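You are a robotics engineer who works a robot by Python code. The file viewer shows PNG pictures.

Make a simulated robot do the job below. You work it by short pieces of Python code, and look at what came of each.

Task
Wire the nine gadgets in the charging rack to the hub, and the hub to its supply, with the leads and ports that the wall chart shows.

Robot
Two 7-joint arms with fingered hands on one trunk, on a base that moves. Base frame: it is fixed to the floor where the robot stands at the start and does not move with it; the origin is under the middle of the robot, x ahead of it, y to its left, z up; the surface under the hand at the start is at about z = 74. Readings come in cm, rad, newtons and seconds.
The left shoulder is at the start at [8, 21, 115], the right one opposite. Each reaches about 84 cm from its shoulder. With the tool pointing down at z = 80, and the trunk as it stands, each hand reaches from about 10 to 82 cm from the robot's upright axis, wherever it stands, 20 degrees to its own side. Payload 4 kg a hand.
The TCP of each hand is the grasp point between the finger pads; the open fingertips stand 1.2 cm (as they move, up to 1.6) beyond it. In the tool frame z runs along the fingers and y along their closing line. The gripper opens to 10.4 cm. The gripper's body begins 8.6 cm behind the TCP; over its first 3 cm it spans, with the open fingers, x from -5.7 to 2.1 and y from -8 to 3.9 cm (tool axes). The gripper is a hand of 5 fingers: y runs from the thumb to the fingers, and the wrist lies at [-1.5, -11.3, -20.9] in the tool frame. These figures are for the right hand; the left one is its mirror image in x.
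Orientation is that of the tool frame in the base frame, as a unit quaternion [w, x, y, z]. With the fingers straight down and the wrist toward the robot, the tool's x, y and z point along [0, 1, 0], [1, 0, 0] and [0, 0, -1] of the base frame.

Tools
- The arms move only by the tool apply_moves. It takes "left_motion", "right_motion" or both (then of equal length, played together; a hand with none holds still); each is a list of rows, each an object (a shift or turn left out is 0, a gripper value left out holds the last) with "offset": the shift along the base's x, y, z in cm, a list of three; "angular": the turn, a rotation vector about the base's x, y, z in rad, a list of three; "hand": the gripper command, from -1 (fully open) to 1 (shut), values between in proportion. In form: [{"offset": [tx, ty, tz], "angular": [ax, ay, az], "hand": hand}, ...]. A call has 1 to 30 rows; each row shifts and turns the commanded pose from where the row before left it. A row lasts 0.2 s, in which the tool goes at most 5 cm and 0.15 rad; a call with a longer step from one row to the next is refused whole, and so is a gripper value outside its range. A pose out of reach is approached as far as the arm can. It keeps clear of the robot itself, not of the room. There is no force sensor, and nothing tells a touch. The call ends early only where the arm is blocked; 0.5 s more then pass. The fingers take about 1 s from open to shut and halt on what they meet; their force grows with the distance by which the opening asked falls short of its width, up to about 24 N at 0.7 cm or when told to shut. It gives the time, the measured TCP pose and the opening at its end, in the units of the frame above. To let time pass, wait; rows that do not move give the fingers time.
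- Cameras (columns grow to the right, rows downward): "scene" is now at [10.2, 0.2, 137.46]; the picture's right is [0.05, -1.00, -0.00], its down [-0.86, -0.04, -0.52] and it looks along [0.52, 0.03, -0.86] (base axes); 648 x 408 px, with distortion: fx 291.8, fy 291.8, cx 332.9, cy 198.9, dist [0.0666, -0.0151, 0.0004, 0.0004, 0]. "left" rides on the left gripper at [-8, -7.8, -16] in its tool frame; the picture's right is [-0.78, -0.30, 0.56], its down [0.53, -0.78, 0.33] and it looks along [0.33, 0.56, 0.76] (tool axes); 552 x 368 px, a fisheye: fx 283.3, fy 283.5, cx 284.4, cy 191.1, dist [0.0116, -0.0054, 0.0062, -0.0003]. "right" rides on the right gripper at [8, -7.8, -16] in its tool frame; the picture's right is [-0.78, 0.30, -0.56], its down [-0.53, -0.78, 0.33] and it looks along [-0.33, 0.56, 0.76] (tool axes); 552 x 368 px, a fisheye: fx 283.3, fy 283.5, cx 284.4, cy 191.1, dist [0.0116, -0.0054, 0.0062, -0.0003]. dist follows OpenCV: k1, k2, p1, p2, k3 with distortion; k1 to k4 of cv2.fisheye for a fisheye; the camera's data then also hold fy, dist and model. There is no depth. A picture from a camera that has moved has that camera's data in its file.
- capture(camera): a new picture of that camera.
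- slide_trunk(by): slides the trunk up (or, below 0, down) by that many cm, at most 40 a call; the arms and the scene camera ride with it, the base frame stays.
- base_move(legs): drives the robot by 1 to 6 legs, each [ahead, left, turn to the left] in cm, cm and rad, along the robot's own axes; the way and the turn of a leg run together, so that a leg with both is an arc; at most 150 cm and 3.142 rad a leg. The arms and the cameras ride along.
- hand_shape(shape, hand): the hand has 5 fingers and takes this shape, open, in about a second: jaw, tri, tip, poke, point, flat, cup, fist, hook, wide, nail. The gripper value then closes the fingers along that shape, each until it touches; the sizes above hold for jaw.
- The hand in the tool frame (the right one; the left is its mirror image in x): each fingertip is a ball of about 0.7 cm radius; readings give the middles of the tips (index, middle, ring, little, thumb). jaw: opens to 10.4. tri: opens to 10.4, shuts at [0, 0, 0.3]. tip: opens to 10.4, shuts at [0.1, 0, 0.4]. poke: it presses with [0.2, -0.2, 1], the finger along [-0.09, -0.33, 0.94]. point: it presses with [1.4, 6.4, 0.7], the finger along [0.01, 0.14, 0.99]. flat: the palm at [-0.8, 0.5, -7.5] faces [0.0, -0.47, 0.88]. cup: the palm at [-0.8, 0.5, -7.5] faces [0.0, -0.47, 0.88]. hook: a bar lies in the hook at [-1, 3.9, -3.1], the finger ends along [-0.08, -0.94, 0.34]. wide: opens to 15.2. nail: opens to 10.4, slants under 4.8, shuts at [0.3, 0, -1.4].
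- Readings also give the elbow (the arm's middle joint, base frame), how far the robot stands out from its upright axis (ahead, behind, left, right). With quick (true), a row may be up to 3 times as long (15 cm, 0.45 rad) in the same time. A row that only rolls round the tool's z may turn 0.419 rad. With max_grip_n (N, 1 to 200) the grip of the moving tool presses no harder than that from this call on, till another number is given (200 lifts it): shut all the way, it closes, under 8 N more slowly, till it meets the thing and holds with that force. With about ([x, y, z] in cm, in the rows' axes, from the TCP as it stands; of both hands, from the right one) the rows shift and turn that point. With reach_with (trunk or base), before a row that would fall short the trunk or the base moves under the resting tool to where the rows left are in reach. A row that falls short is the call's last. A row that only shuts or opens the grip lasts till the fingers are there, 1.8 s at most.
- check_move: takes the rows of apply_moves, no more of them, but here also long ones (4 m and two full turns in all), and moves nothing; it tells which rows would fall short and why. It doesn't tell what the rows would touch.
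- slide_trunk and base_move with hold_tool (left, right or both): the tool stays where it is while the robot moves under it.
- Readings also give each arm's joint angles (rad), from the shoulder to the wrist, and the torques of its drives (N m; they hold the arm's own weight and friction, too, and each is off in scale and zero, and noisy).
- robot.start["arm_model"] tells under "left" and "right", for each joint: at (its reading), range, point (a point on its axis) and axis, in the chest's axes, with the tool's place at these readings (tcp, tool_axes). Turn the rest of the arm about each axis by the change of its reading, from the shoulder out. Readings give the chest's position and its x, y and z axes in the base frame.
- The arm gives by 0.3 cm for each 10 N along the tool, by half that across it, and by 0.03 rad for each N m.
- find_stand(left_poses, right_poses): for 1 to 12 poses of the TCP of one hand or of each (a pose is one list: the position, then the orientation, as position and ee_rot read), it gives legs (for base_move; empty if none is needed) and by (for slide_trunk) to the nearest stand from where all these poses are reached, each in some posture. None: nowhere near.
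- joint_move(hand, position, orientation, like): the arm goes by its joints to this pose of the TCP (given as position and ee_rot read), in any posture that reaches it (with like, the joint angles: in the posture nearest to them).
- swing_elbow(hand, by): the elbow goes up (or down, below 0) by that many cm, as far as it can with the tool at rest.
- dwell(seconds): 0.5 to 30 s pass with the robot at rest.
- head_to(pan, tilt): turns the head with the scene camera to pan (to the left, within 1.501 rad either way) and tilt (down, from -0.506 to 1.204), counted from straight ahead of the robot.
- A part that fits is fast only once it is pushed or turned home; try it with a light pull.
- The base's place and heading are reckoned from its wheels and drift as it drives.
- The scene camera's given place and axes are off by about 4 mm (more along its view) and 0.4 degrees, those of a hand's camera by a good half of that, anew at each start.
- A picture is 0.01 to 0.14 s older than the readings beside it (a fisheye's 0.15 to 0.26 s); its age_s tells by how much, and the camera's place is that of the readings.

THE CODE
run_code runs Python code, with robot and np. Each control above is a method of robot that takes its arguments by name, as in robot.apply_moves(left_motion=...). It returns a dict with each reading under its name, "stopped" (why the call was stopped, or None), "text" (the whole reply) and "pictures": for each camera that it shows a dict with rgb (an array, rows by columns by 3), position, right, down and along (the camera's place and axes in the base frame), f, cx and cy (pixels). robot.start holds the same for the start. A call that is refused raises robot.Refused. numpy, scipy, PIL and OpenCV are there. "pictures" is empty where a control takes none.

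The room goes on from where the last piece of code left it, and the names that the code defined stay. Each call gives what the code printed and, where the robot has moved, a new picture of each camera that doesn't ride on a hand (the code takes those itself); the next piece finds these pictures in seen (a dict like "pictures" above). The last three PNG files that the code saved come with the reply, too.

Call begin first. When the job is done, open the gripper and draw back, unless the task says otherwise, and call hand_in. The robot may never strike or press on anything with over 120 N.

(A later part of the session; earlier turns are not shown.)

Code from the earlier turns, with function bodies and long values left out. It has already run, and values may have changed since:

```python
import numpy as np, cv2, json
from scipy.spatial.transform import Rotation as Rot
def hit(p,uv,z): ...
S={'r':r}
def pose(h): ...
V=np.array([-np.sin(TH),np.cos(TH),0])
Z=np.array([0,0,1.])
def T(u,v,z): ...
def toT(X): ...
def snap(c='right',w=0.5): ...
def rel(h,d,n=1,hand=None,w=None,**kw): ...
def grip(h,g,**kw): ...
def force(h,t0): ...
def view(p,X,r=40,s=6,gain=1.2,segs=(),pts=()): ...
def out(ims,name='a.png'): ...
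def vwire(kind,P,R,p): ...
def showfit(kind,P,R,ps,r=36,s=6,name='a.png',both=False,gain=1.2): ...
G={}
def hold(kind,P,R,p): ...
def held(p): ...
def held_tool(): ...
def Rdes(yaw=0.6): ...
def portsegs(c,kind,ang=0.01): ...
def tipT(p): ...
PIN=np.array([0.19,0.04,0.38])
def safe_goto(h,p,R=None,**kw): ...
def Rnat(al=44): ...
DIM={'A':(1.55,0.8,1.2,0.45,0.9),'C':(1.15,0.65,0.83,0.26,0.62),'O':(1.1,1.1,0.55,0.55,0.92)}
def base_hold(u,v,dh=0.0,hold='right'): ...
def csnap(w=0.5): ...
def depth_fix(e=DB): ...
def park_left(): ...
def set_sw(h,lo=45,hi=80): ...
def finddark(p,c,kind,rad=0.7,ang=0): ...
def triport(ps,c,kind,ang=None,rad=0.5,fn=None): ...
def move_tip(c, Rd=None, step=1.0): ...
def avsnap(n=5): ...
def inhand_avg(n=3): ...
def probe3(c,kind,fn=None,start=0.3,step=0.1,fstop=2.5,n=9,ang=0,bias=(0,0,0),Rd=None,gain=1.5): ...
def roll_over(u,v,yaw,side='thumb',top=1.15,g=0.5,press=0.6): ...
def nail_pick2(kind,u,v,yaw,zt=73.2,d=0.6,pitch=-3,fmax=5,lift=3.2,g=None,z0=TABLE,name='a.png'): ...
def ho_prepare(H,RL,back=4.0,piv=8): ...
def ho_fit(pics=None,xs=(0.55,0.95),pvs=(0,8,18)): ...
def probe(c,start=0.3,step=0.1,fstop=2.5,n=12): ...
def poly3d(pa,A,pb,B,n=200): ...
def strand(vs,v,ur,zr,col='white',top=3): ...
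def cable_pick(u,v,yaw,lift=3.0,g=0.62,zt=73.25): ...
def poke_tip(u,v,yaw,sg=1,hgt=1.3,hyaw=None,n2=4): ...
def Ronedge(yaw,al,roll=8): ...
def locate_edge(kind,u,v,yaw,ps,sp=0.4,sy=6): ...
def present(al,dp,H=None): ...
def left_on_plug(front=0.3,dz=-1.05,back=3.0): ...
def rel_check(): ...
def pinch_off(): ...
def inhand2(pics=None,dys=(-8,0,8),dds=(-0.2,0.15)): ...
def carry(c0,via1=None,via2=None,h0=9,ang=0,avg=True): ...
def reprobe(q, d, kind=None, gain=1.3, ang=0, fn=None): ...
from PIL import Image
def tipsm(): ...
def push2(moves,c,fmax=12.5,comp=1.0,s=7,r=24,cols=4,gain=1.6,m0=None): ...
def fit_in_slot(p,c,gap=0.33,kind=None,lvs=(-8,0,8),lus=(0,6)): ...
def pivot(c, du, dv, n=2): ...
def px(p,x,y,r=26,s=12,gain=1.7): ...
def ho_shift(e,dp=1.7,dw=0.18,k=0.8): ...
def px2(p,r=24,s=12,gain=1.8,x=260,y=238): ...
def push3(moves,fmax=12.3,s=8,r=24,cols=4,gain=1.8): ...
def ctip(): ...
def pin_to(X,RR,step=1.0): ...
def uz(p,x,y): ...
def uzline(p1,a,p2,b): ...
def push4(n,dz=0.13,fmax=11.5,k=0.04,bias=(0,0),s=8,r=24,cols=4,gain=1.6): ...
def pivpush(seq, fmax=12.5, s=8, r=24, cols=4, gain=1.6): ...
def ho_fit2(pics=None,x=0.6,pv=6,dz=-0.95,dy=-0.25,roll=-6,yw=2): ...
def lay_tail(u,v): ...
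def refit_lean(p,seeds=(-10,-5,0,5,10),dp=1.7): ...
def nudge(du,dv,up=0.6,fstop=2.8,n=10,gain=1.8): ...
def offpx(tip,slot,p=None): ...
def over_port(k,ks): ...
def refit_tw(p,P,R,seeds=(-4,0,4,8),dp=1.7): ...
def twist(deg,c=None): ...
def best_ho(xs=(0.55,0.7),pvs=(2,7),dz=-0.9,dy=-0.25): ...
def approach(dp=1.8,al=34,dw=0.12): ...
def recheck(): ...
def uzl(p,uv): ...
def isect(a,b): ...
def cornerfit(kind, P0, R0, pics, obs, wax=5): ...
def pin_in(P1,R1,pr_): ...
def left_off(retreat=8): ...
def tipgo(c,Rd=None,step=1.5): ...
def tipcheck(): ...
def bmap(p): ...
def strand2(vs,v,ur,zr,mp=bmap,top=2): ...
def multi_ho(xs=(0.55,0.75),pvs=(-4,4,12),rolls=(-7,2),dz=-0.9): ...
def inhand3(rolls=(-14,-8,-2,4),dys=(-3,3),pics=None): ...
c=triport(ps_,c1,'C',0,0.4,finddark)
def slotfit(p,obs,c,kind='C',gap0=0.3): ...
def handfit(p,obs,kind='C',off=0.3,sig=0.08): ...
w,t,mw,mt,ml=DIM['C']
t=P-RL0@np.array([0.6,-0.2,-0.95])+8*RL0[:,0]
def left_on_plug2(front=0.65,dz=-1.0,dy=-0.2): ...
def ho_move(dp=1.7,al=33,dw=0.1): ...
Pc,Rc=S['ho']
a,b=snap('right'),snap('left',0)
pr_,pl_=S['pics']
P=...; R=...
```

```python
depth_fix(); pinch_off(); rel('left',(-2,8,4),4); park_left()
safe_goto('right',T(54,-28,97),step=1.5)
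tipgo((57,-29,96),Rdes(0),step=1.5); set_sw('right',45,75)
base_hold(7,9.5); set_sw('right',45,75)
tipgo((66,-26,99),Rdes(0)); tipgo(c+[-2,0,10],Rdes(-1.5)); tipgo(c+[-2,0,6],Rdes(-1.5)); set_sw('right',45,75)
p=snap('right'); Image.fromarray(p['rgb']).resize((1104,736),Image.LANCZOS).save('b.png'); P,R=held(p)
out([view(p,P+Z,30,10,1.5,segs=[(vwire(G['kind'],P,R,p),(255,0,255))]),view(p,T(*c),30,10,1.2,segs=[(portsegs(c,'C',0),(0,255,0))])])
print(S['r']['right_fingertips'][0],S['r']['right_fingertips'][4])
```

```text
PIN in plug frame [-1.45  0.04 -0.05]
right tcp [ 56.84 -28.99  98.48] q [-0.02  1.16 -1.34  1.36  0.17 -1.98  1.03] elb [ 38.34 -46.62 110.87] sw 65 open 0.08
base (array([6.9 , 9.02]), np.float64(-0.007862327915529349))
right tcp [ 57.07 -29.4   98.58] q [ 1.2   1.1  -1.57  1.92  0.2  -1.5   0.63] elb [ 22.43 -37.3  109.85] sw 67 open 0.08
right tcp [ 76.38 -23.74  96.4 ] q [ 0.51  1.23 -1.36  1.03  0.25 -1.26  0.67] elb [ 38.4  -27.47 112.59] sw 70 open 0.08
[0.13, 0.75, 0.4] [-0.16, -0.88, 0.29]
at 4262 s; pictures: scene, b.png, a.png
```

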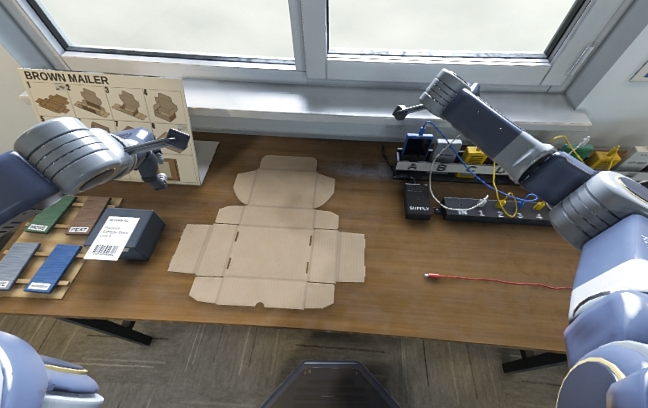

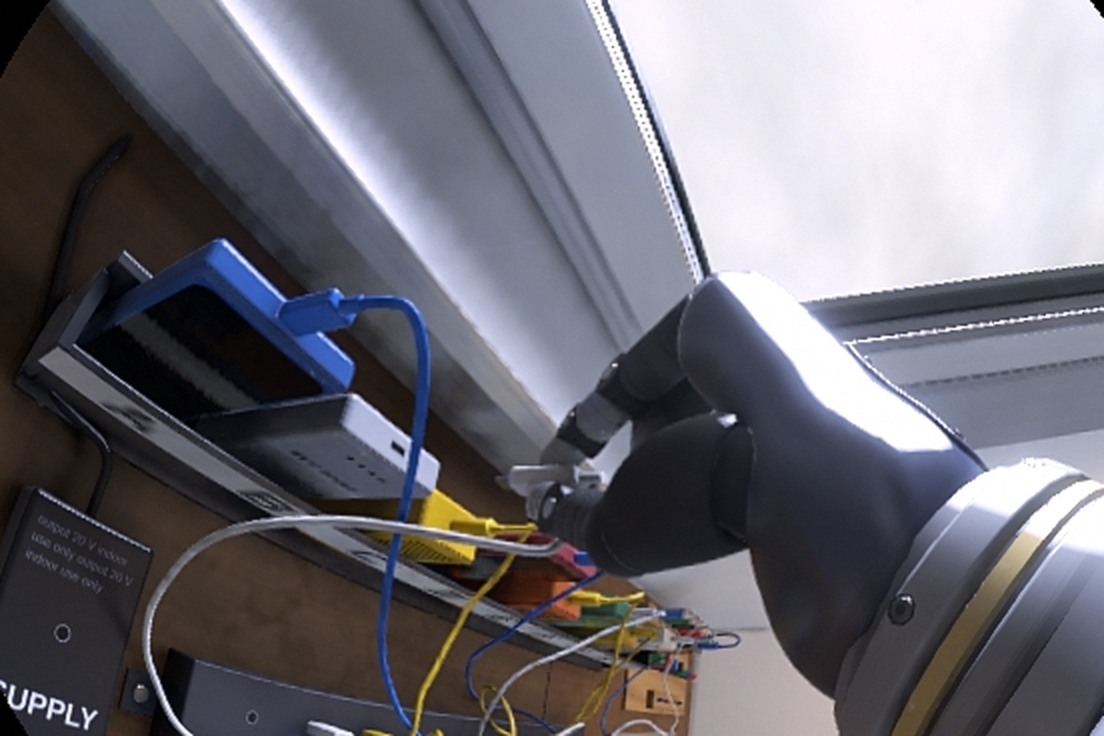

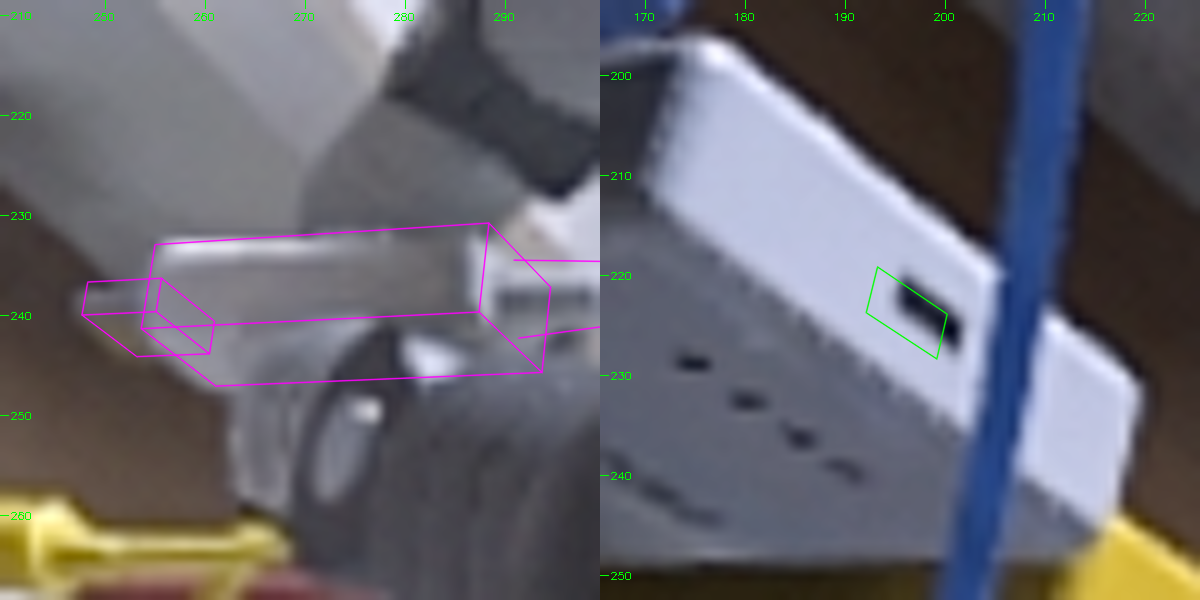

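```python
obs=[((0,w/2,t/2),(255.2,232.2)),((-2.6,w/2,t/2),(287.3,231.4)),((0,w/2,-t/2),(253.7,241.2)),((0,-w/2,-t/2),(260.7,247.6)),((ml,mw/2,mt/2),(247.8,236.6)),((ml,mw/2,-mt/2),(247.2,239.9)),((ml,-mw/2,-mt/2),(252.8,244.4))] if False else None
w_,t_,mw,mt,ml=DIM['C']
obs=[((0,w_/2,t_/2),(255.2,232.2)),((-2.6,w_/2,t_/2),(287.3,231.4)),((0,w_/2,-t_/2),(253.7,241.2)),((0,-w_/2,-t_/2),(260.7,247.6)),((ml,mw/2,mt/2),(247.8,236.6)),((ml,mw/2,-mt/2),(247.2,239.9)),((ml,-mw/2,-mt/2),(252.8,244.4))]
P,R=handfit(p,obs,off=0.15); hold('C',P,R,p)
c1=toT(hit(p,(198.3,223.7),c[2])[0]); ps_=[p]
for d in ((-2.5,0,4.5),(0.5,-1,4.5),(1.5,0,3),(0,0,2.2)):
    ps_.append(move_tip(c1+d,Rdes(-1.8),step=1.0))
c=triport(ps_,c1,'C',0,0.3,finddark)
q=probe3(c,'C',Rd=Rdes(-1.8),gain=1.3); print(q)
```

```text
up [-0.02  0.02  1.  ] w [ 0.07  1.   -0.01] pin [-1.56  0.15 -0.08] res [-0.3  0.7  0.3 -0.1 -0.6 -0.2 -0.1 -0.1  0.4 -0.1  0.3 -0.2  0.1 -0.   0. ]
tri [ 78.82 -24.82  87.54] d [ 0.22 -0.57 -0.63] res [0.112, 0.11, 0.03, 0.035, 0.033] sc [135, 130, 133, 128, 128]
pic-CMD sd [0.03 0.08 0.02] local [ 0.04 -0.17  0.  ] 100 tilt [ 0.02  0.   -1.  ]
[[0.2  0.1  0.  ]
 [1.74 3.05 3.68]]
[ 78.88 -24.77  87.47]
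at 4282 s; pictures: scene, a.png
```

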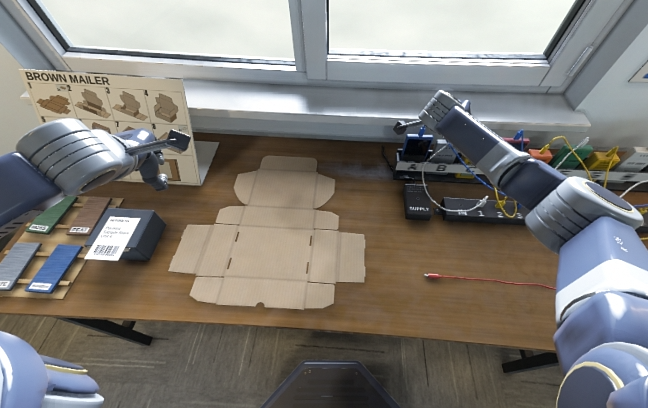

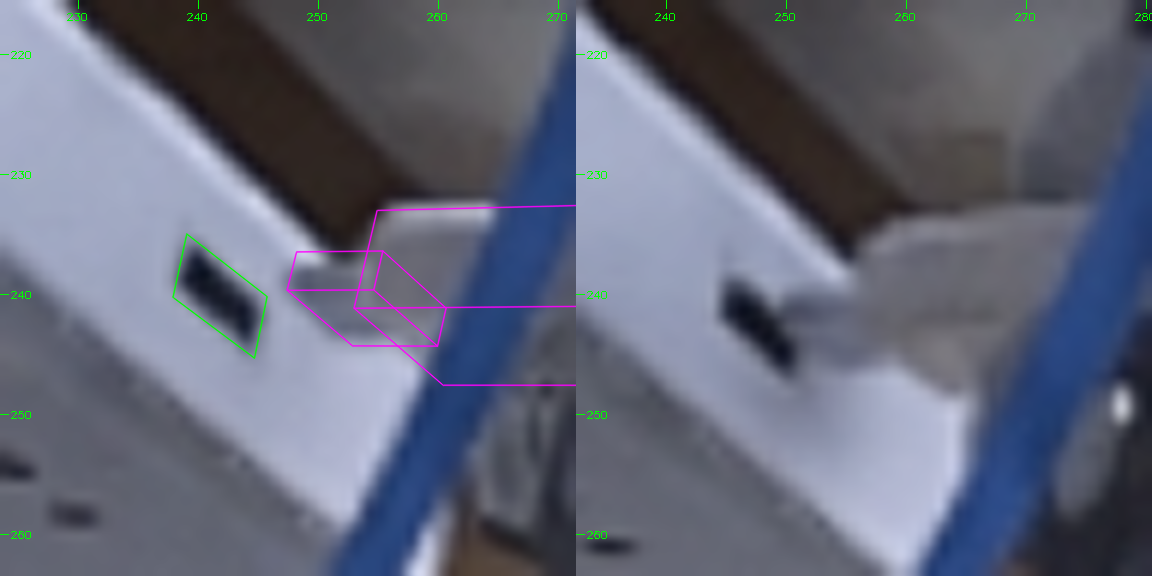

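```python
d=offpx((252.0,242.6),(247.8,242.4))
nudge(d[0],d[1],up=0.6,gain=1.3)
```

```text
slot-tip [-0.21  0.55  0.  ]
[[0.35 0.25 0.15 0.05]
 [1.34 2.27 2.72 3.08]] [-0.54  0.16  3.08]
at 4287 s; pictures: scene, a.png
```

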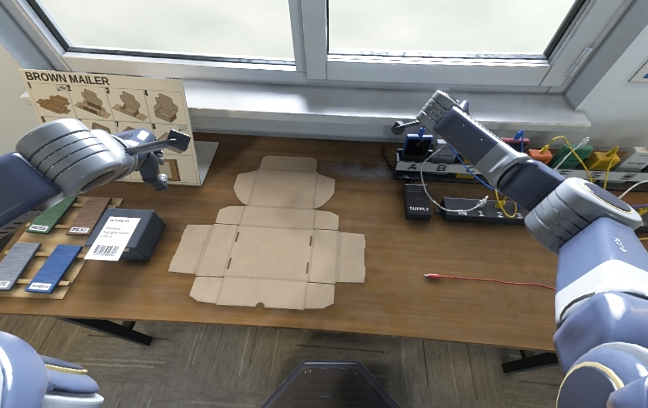

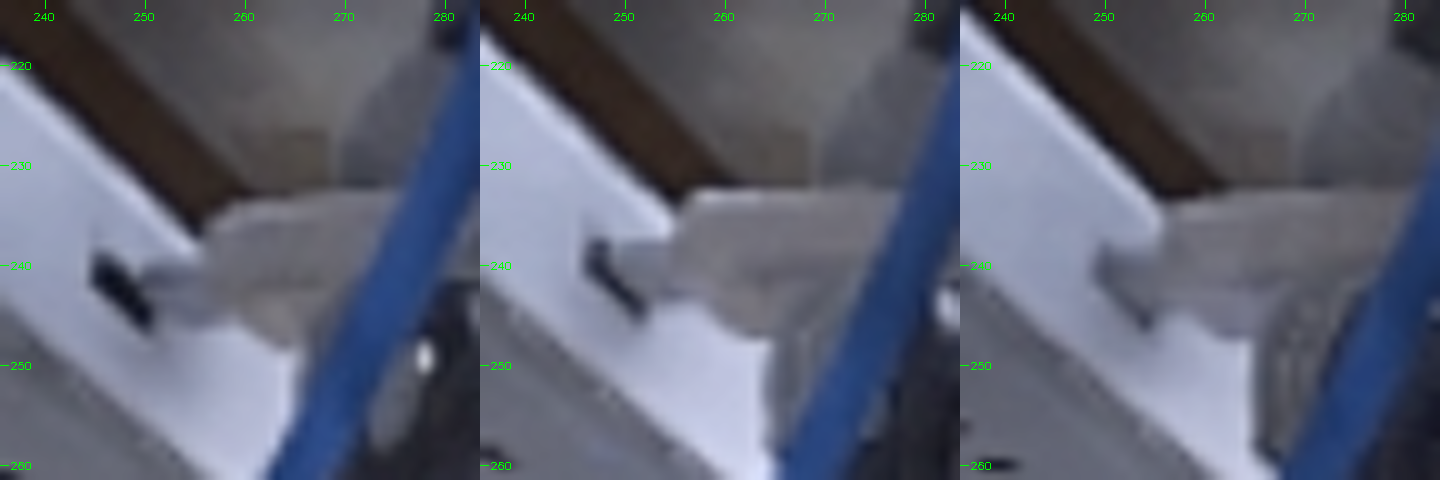

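```python
push3([(-0.03,0,-0.1),(0,0,-0.1),(0,0,-0.1),(0,0,-0.1)],fmax=7.8,gain=1.3)
```

```text
[[ 0.5  0.1  0.2 -0.3]
 [-0.2 -0.1 -0.1 -0.4]
 [ 4.5  5.5  6.2  8.2]] thumb [-0.27, -0.78, 0.32] idx [0.13, 0.75, 0.4]
at 4291 s; pictures: scene, a.png
```

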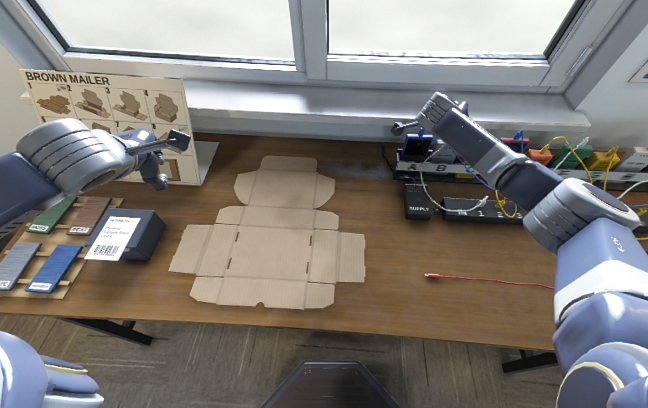

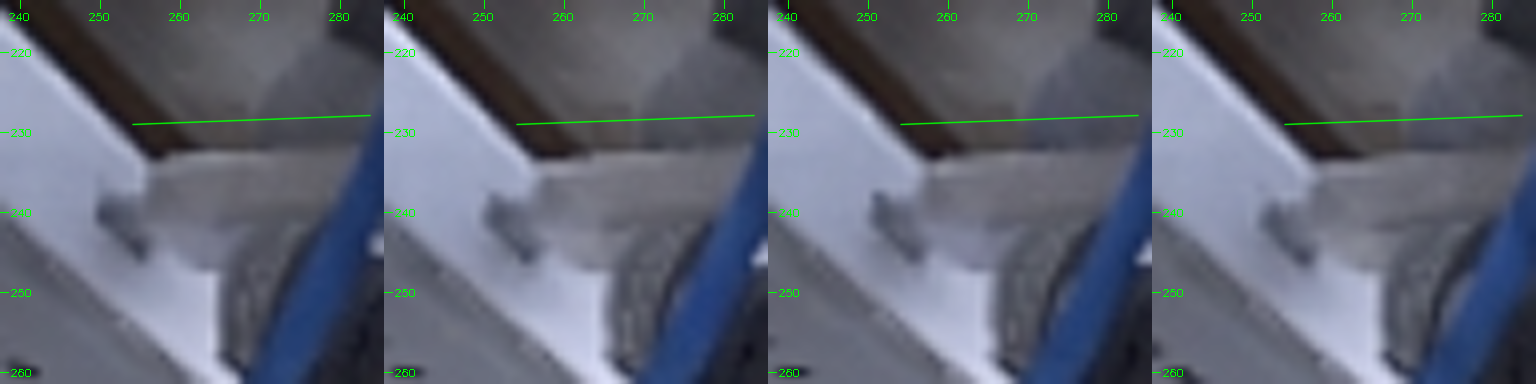

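```python
import inspect
p=csnap(); print(force('right',S['t0'])); S['last']=p
out([px(p,262,238,24,16,1.3), px(p,262,225,64,6,1.3)])
```

```text
[ 0.34 -0.77  7.52]
at 4291 s; pictures: scene, a.png
```

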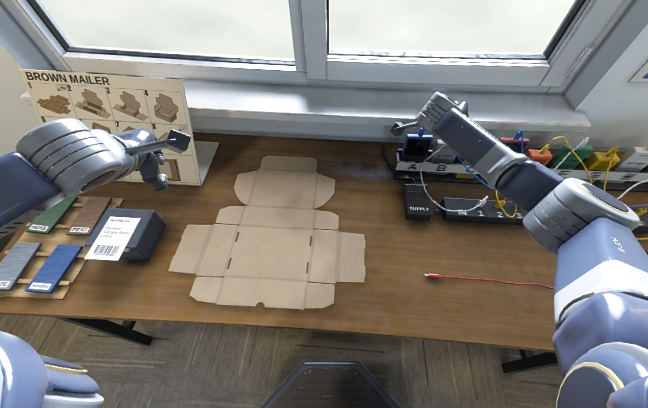

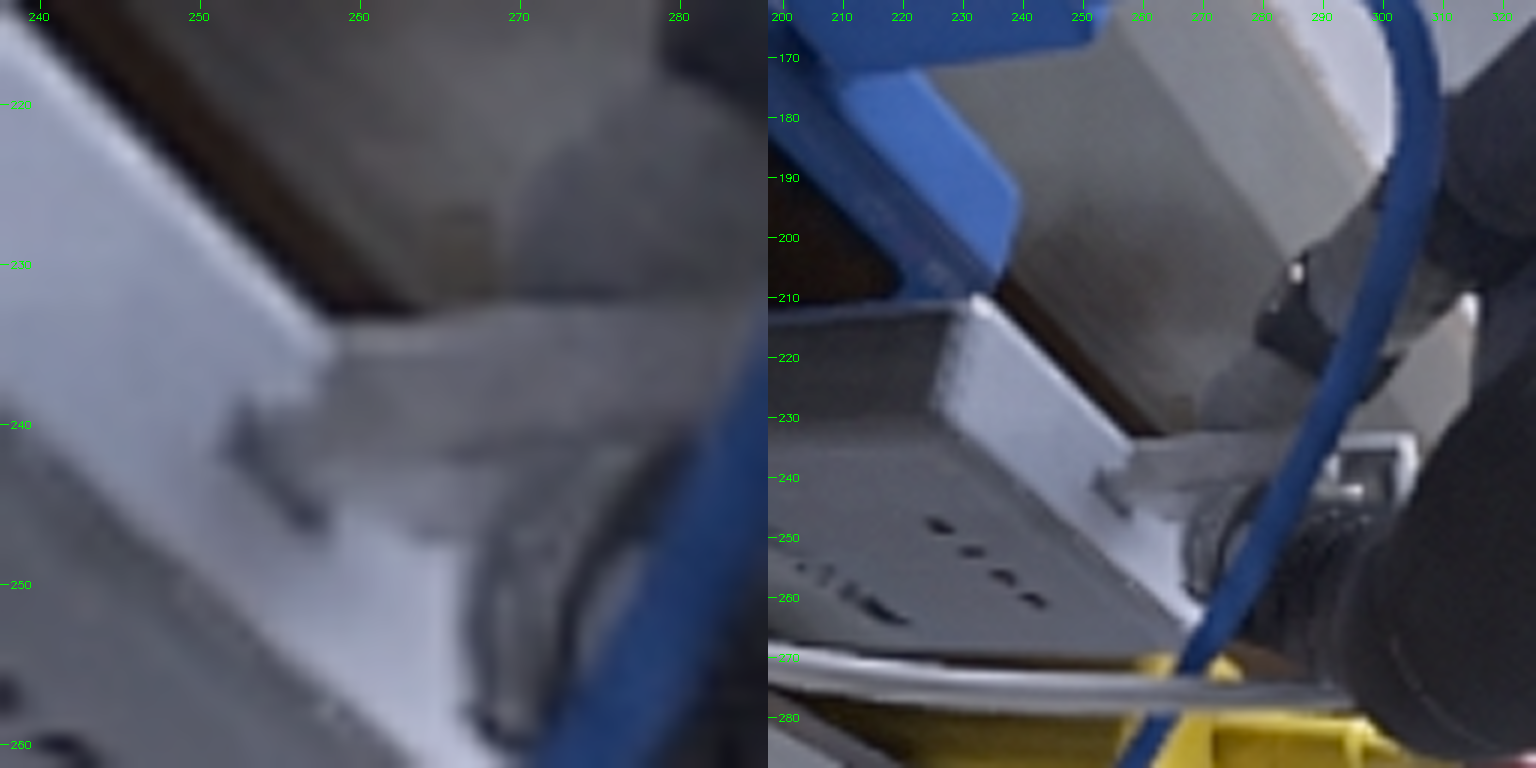

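```python
pivpush([(-0.6,0.2,0.09)]*3,fmax=11.5,gain=1.3,s=10,cols=3)
```

```text
[[-0.  -0.7 -0.7]
 [-0.4  0.6  0.7]
 [ 8.2  9.3 10.2]] thumb [-0.33, -0.74, 0.29] idx [0.13, 0.75, 0.4]
at 4294 s; pictures: scene, a.png
```

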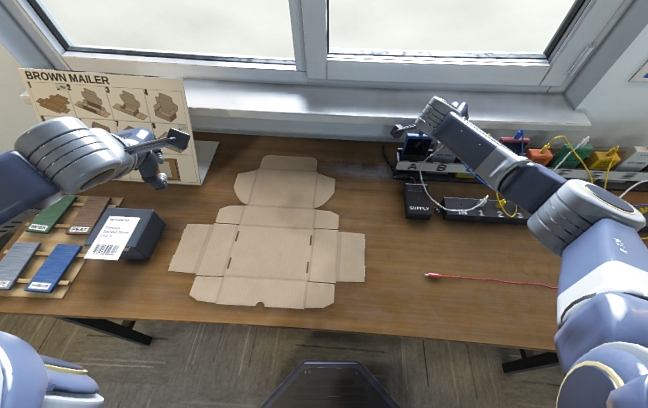

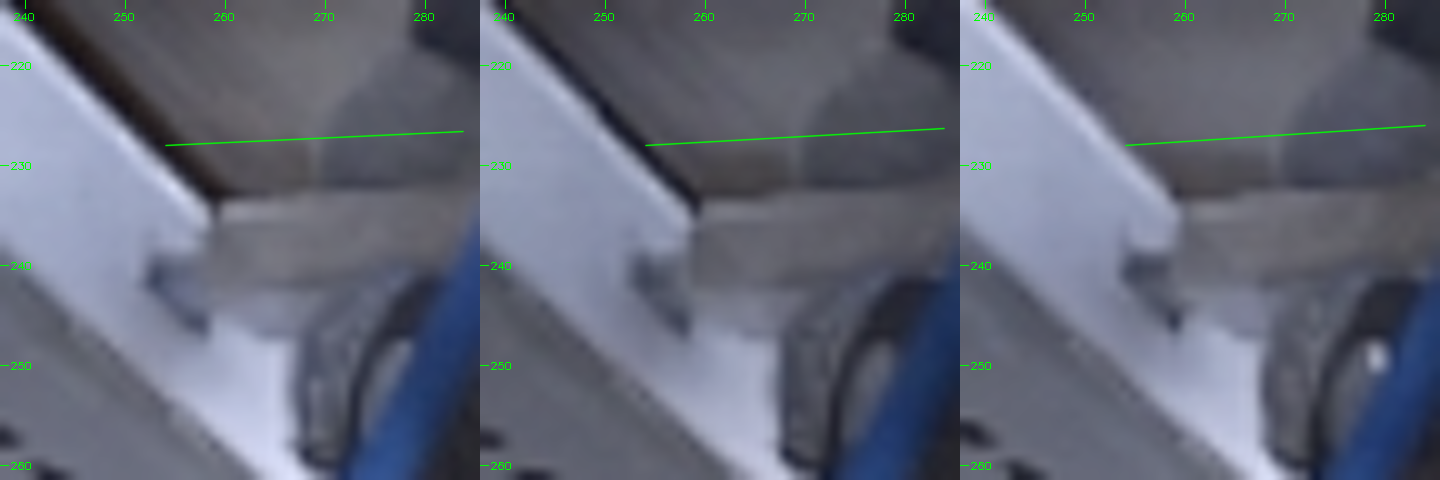

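```python
pivpush([(-0.3,-0.2,0.08)]*2,fmax=11.6,gain=1.3,s=12,cols=2)
```

```text
[[-0.8 -2. ]
 [ 1.1  1.7]
 [11.1 11.7]] thumb [-0.53, -0.7, 0.17] idx [0.12, 0.87, 0.37]
at 4296 s; pictures: scene, a.png
```

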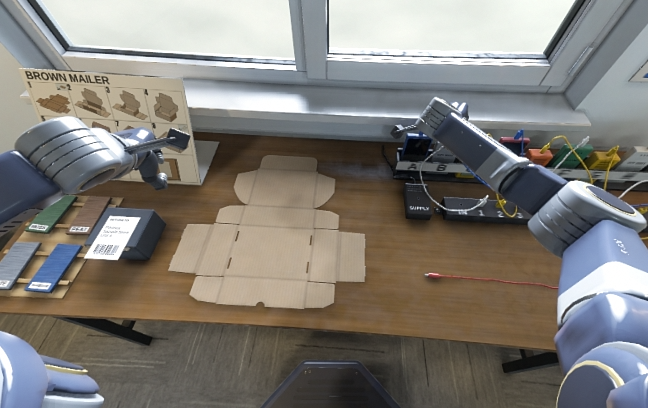

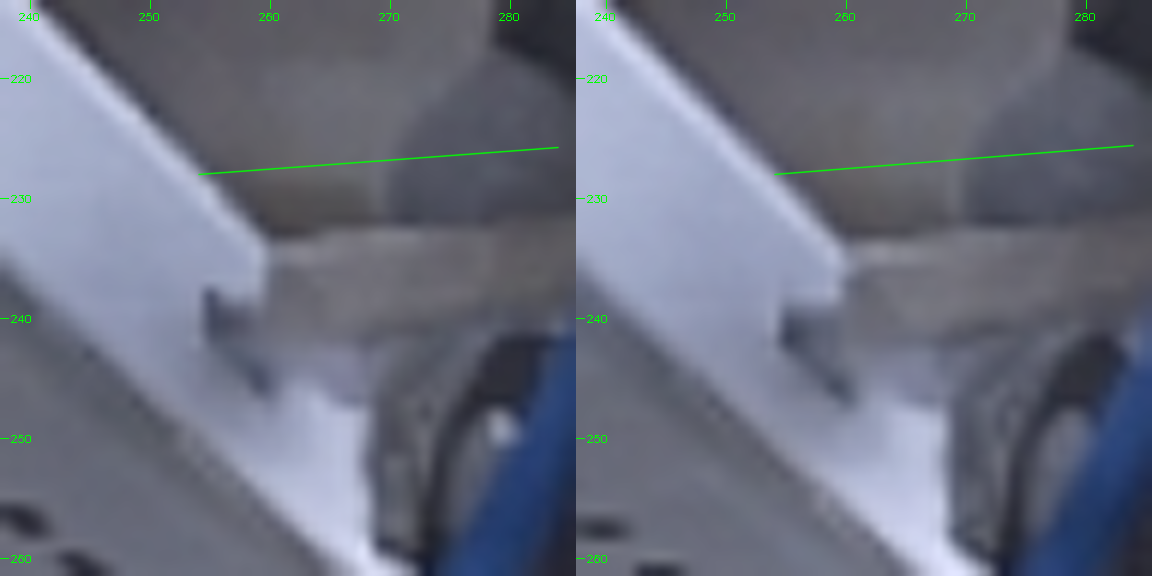

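```python
rel('right',(0,0,0.3)); p=csnap(); S['last']=p
print(force('right',S['t0']), S['r']['right_fingertips'])
P,R=pose('right'); print('tcp',toT(P),'x',toT(R[:,0]),'y',toT(R[:,1]),'z',toT(R[:,2])); print('cam',toT(p['position']))
print('held',toT(held(p)[0]),[toT(held(p)[1][:,i]) for i in range(3)], G)
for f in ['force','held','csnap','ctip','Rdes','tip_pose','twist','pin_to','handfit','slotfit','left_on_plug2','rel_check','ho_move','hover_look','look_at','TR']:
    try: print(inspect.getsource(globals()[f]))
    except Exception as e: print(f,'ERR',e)
out([px(p,262,238,24,16,1.3), px(p,262,225,64,6,1.3)])
```

```text
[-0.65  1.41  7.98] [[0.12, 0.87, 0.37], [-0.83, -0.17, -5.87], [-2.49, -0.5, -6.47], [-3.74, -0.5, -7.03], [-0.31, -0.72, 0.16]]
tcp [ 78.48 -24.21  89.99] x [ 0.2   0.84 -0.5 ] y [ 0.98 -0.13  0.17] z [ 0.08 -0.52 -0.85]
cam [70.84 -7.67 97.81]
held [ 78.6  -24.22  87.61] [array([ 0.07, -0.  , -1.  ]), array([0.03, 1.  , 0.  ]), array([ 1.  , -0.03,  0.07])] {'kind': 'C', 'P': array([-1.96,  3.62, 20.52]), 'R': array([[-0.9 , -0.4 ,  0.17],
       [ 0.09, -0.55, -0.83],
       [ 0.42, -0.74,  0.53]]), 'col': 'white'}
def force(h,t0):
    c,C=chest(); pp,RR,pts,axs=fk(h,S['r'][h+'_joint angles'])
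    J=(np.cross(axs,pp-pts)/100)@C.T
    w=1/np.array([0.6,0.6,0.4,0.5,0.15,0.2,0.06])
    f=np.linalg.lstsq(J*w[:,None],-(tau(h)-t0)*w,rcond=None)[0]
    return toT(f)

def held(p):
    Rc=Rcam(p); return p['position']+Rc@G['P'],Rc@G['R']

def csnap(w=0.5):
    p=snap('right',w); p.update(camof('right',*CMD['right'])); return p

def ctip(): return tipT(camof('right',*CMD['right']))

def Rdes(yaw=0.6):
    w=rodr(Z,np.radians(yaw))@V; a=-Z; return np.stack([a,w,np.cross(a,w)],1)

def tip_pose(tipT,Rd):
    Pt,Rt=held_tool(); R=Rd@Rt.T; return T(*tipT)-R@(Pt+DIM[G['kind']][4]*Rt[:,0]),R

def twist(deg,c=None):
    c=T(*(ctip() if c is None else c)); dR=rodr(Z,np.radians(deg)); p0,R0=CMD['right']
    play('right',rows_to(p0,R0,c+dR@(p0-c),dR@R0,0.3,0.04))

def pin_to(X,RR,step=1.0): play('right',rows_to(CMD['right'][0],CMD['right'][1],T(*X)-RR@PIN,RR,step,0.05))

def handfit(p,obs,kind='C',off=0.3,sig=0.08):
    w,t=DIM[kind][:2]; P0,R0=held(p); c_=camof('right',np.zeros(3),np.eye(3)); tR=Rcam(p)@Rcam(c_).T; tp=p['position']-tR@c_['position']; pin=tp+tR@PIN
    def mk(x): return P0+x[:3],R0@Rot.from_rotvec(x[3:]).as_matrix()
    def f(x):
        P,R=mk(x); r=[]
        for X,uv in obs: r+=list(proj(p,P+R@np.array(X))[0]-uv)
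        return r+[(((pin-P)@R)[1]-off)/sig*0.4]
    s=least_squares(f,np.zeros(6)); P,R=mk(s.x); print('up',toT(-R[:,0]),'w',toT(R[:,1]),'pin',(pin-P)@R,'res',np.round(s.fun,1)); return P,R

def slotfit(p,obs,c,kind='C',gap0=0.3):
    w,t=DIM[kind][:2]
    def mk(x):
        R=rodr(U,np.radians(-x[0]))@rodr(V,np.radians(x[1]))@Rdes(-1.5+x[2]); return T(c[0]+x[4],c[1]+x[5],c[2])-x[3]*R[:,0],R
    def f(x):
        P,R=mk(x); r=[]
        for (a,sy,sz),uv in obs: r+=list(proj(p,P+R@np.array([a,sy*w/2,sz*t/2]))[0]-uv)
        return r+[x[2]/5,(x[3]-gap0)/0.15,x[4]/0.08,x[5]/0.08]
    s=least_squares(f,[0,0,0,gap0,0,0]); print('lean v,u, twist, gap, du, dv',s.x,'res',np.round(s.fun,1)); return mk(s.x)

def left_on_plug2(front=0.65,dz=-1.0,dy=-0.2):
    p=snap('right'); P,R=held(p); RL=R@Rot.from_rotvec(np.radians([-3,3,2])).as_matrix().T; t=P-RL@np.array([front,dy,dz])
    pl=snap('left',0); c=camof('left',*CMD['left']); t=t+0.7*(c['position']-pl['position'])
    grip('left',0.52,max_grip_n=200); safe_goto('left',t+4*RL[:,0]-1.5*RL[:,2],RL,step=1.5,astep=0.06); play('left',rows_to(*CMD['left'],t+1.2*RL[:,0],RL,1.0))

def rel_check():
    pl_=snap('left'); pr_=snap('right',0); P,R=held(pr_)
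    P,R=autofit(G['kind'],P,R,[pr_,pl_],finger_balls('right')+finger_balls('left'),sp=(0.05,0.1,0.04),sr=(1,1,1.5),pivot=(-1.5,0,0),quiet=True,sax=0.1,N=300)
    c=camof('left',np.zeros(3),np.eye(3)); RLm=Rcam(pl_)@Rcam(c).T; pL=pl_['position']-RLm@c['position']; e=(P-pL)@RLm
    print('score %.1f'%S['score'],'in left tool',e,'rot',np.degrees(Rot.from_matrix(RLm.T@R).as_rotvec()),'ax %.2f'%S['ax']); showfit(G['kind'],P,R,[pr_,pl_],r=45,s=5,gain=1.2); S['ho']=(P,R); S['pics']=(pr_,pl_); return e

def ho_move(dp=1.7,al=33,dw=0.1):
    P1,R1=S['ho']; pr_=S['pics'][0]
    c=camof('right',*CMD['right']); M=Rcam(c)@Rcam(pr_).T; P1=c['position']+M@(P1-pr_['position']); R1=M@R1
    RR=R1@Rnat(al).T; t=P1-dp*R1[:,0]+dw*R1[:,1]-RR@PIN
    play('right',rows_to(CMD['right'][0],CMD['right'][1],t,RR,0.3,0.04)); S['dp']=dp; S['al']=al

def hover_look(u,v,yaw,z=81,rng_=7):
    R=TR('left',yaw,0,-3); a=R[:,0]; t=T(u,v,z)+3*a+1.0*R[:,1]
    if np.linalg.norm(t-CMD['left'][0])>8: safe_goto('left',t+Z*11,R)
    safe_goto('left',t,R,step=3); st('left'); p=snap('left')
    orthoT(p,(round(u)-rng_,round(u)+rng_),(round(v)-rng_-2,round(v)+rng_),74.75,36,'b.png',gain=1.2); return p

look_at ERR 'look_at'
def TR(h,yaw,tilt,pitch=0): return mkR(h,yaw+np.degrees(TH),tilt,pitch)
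at 4297 s; pictures: scene, a.png
```

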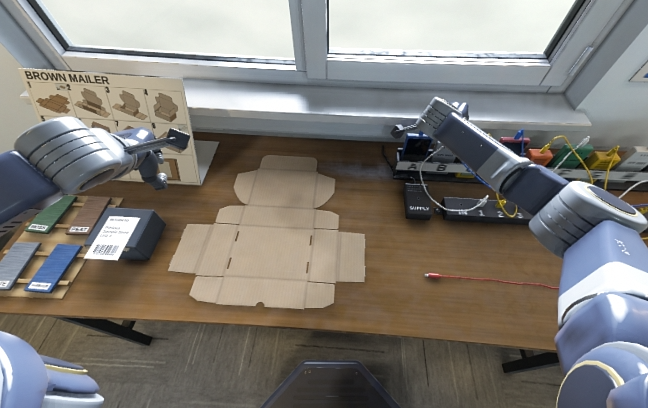

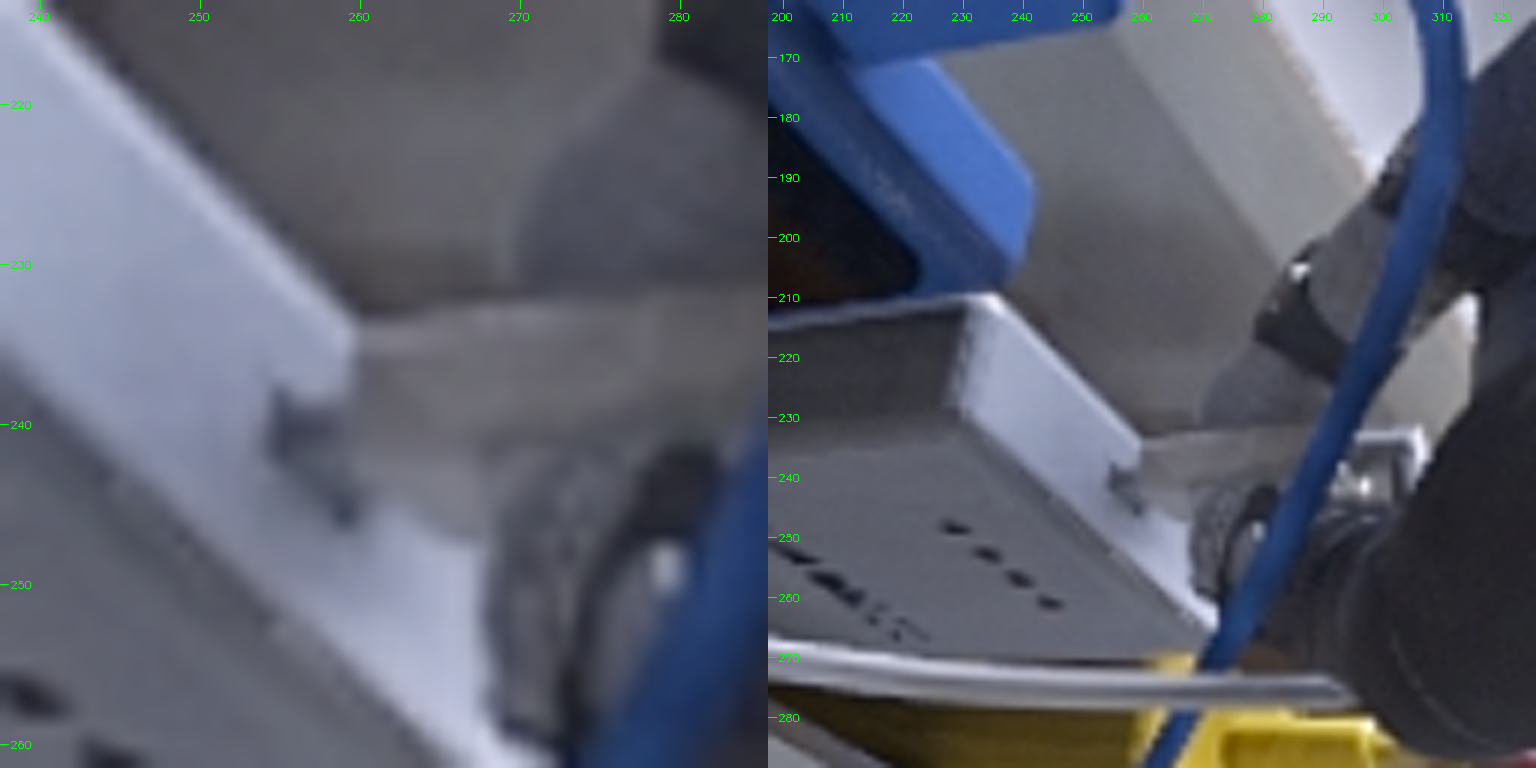

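```python
p=S['last']; z=tipT(p)[2]; print('tipT',tipT(p))
zt=z+0.25+0.2
segs=[]
for uv in [(233.5,210),(228.5,229.5),(260,234)]:
    X=hit(p,uv,zt)[0]; print(toT(X)); segs.append((np.array([[X+Z*3,X-Z*6]]),(0,255,0)))
X=hit(p,(233.5,210),zt)[0]; X2=hit(p,(228.5,229.5),zt)[0]
segs.append((np.array([[X,X-V*7],[X2,X2-V*7]]),(255,0,255)))
a=view(p,hit(p,(235,232),zt)[0],64,10,1.3,segs=segs); out([a])
print(DIM, PIN)
```

```text
tipT [ 78.64 -24.22  86.99]
[ 79.38 -20.9   87.44]
[ 77.9  -20.79  87.44]
[ 79.35 -24.68  87.44]
{'A': (1.55, 0.8, 1.2, 0.45, 0.9), 'C': (1.15, 0.65, 0.83, 0.26, 0.62), 'O': (1.1, 1.1, 0.55, 0.55, 0.92)} [0.19 0.04 0.38]
at 4297 s; pictures: a.png
```

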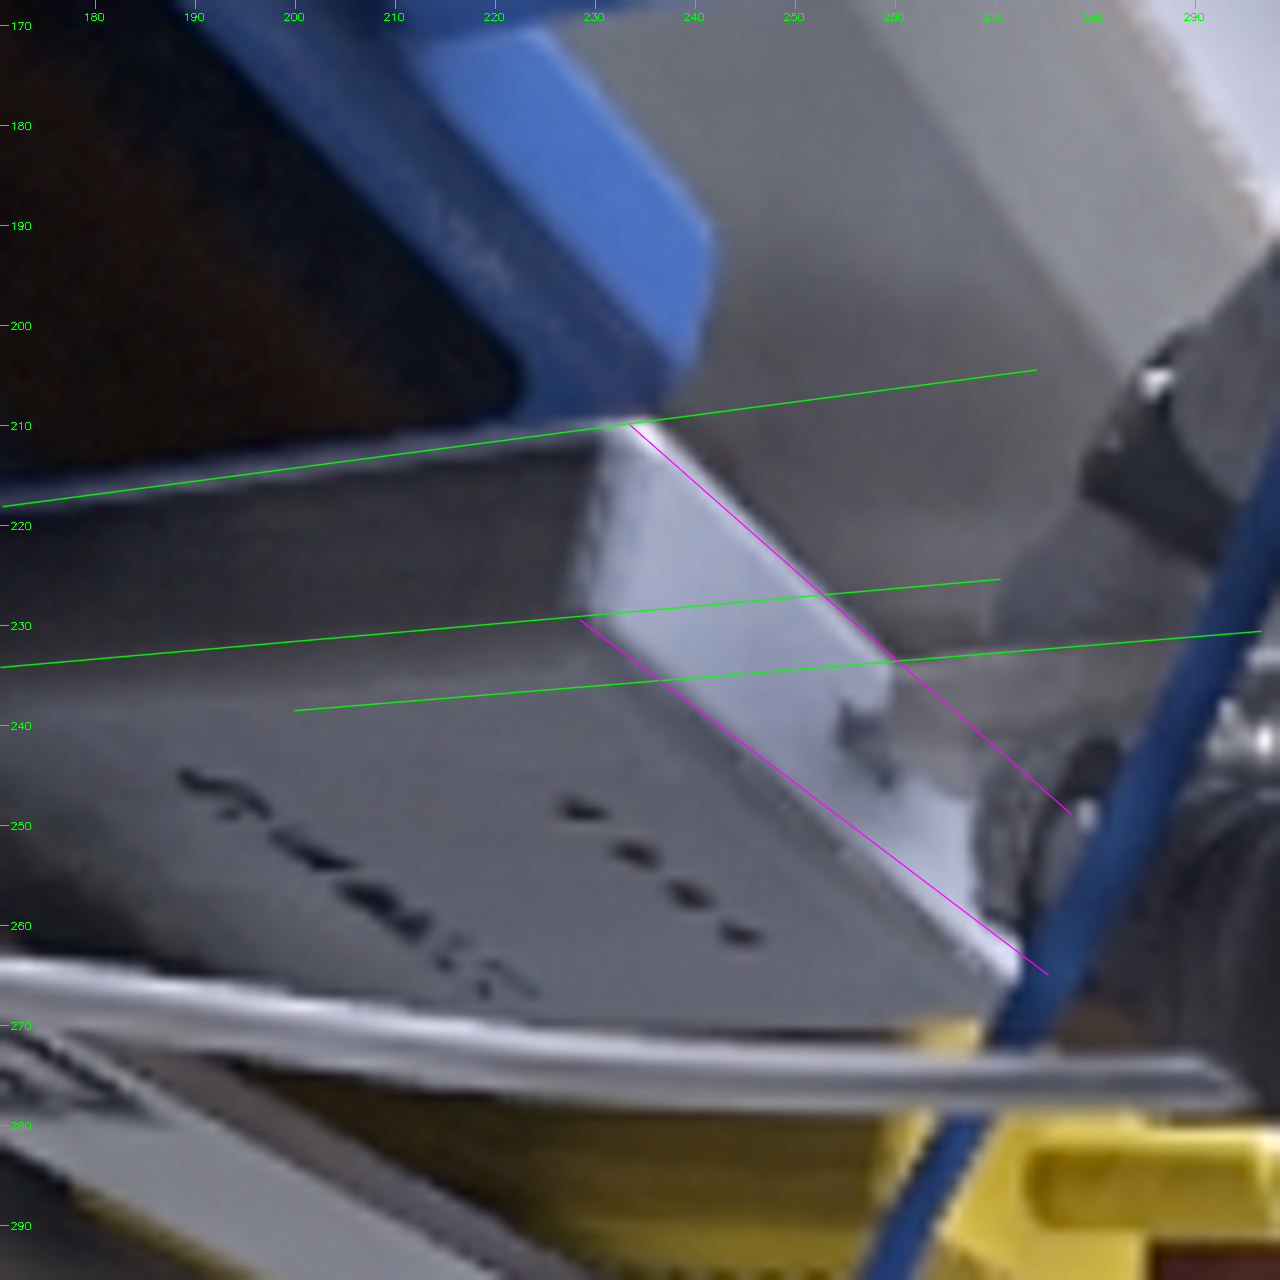

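```python
pivpush([(0.3,-1.8,0.0)]*4,fmax=11.6,gain=1.3,s=8,cols=4)
```

```text
[[-1.  -0.7  0.2 -0.4]
 [ 0.7  0.2 -0.4 -0.6]
 [ 7.5  7.1  7.2  6.4]] thumb [-0.31, -0.72, 0.16] idx [0.07, 0.94, 0.36]
at 4301 s; pictures: scene, a.png
```

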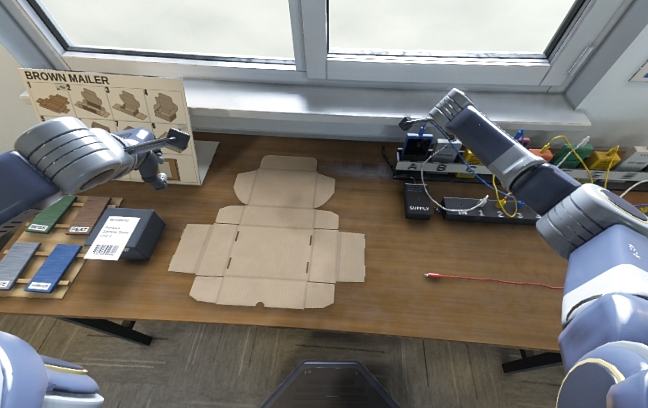

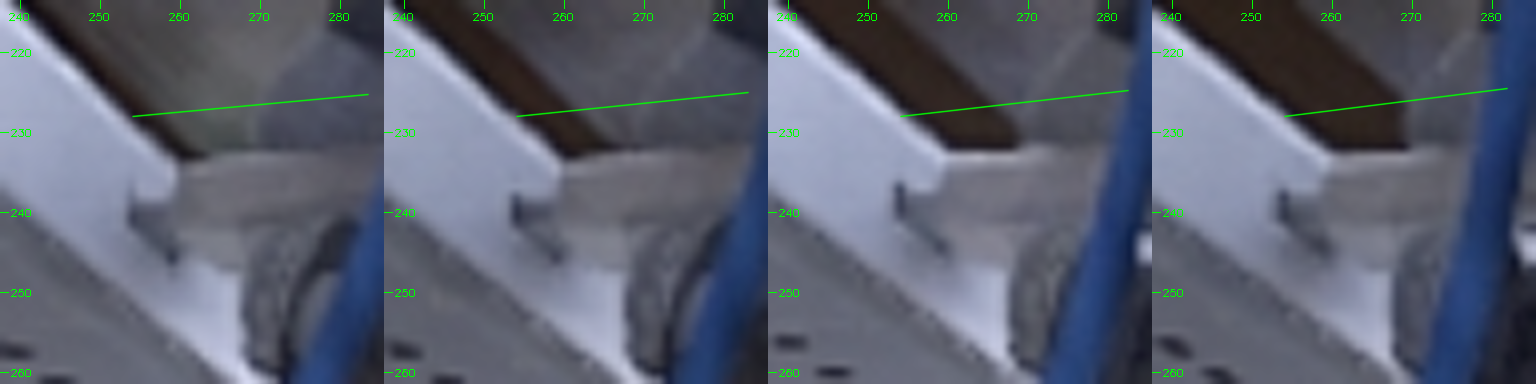

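```python
p=csnap(); S['last']=p; print(force('right',S['t0']), S['r']['right_fingertips'],S['r'].get('right_opening'))
out([px(p,262,238,24,16,1.3), px(p,272,230,48,8,1.3)])
```

```text
[-0.51 -0.76  6.39] [[0.07, 0.94, 0.36], [-0.83, -0.17, -5.87], [-2.49, -0.5, -6.47], [-3.74, -0.5, -7.03], [-0.31, -0.72, 0.16]] 0.09
at 4302 s; pictures: scene, a.png
```

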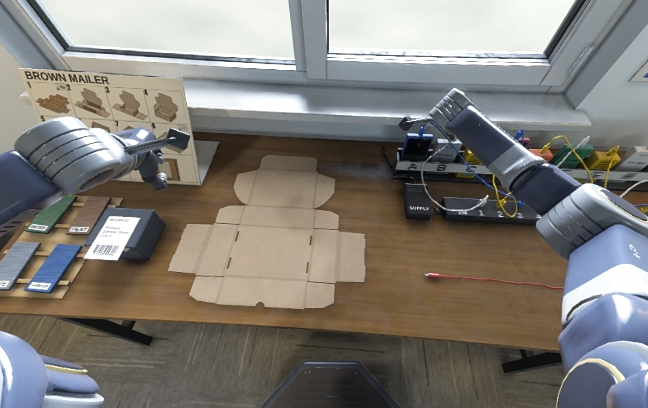

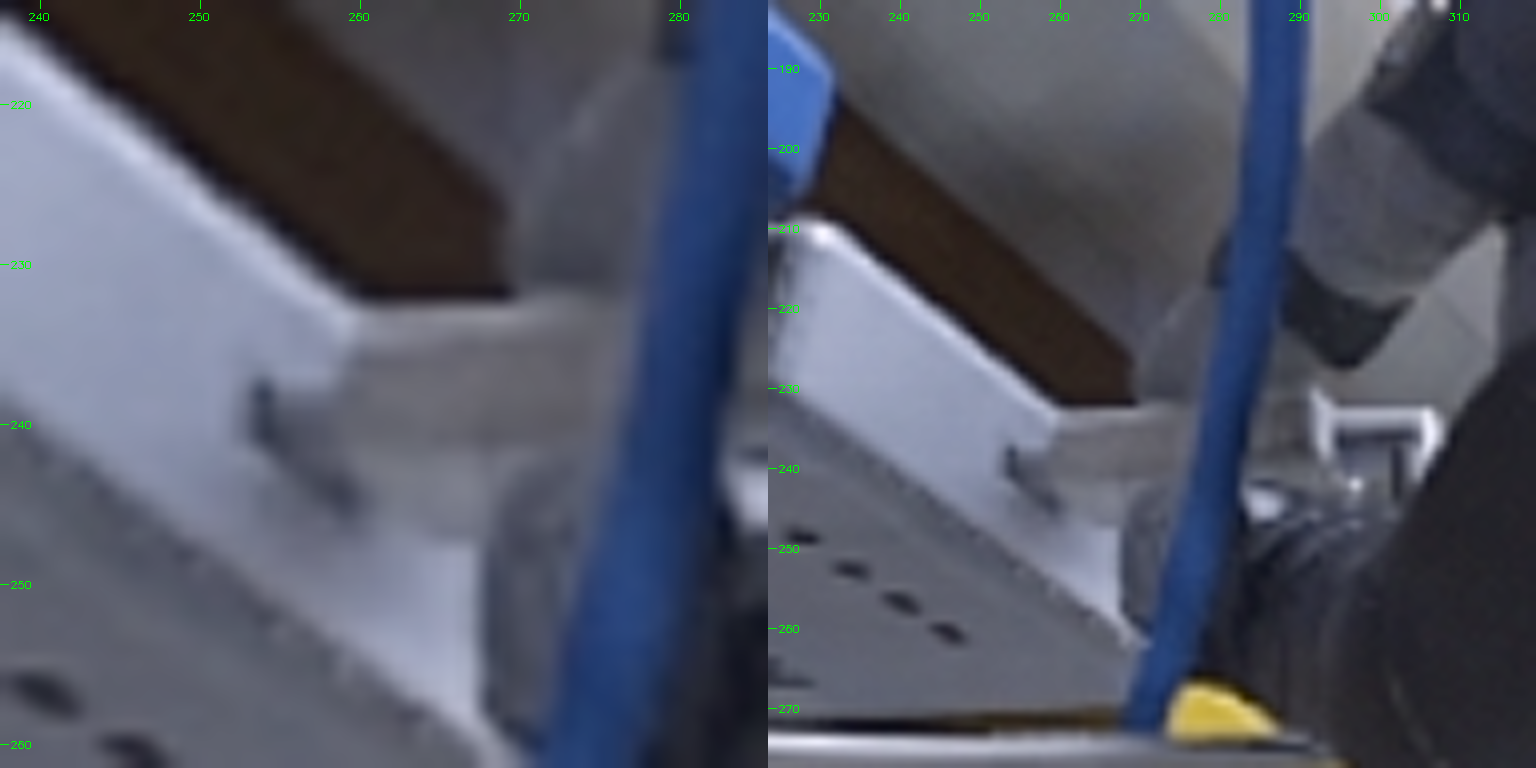

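```python
pivpush([(0.5,0.2,0.1)]*4,fmax=11.0,gain=1.3,s=8,cols=4)
```

```text
[[-0.9 -0.2 -1.3 -0.3]
 [-0.4 -0.2 -0.1 -0.6]
 [ 6.4  7.8  8.3  9.2]] thumb [-0.31, -0.72, 0.16] idx [0.07, 0.94, 0.36]
at 4305 s; pictures: scene, a.png
```

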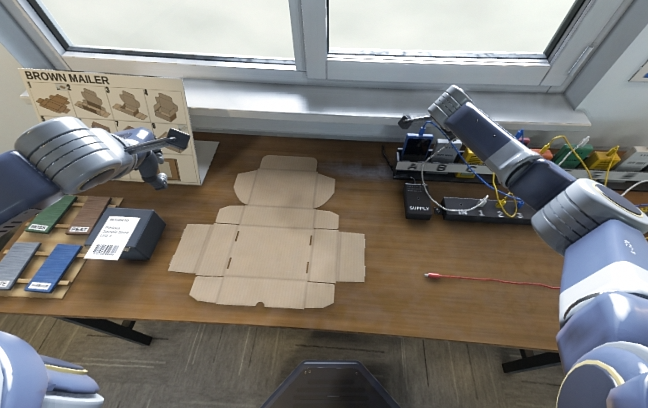

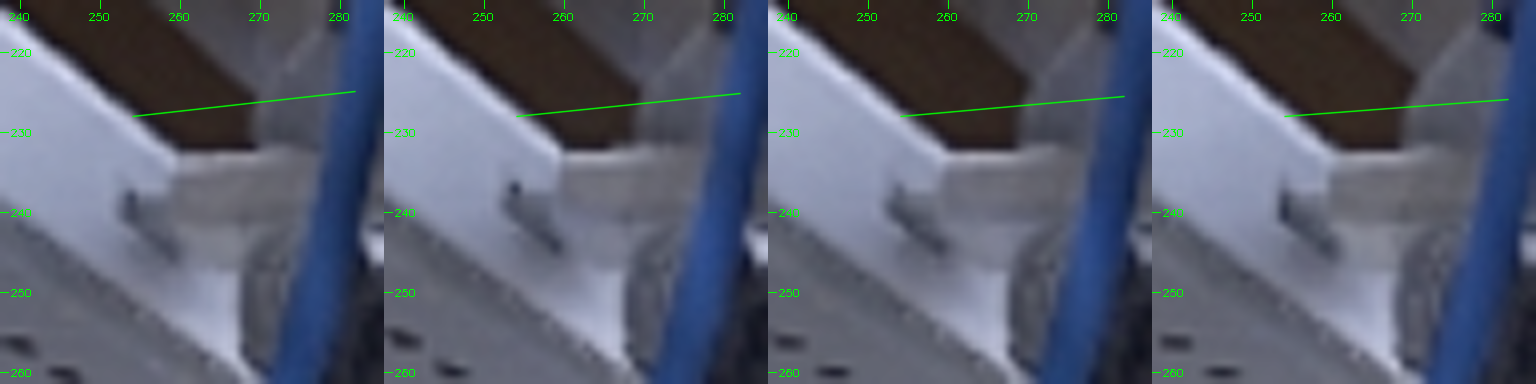

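```python
pivpush([(0.2,0.2,0.09)]*4,fmax=11.8,gain=1.3,s=8,cols=4)
```

```text
[[-0.8 -0.3 -0. ]
 [-0.4 -0.4 -0.8]
 [11.5 11.6 11.9]] thumb [-0.37, -0.74, 0.17] idx [0.16, 0.91, 0.59]
at 4308 s; pictures: scene, a.png
```

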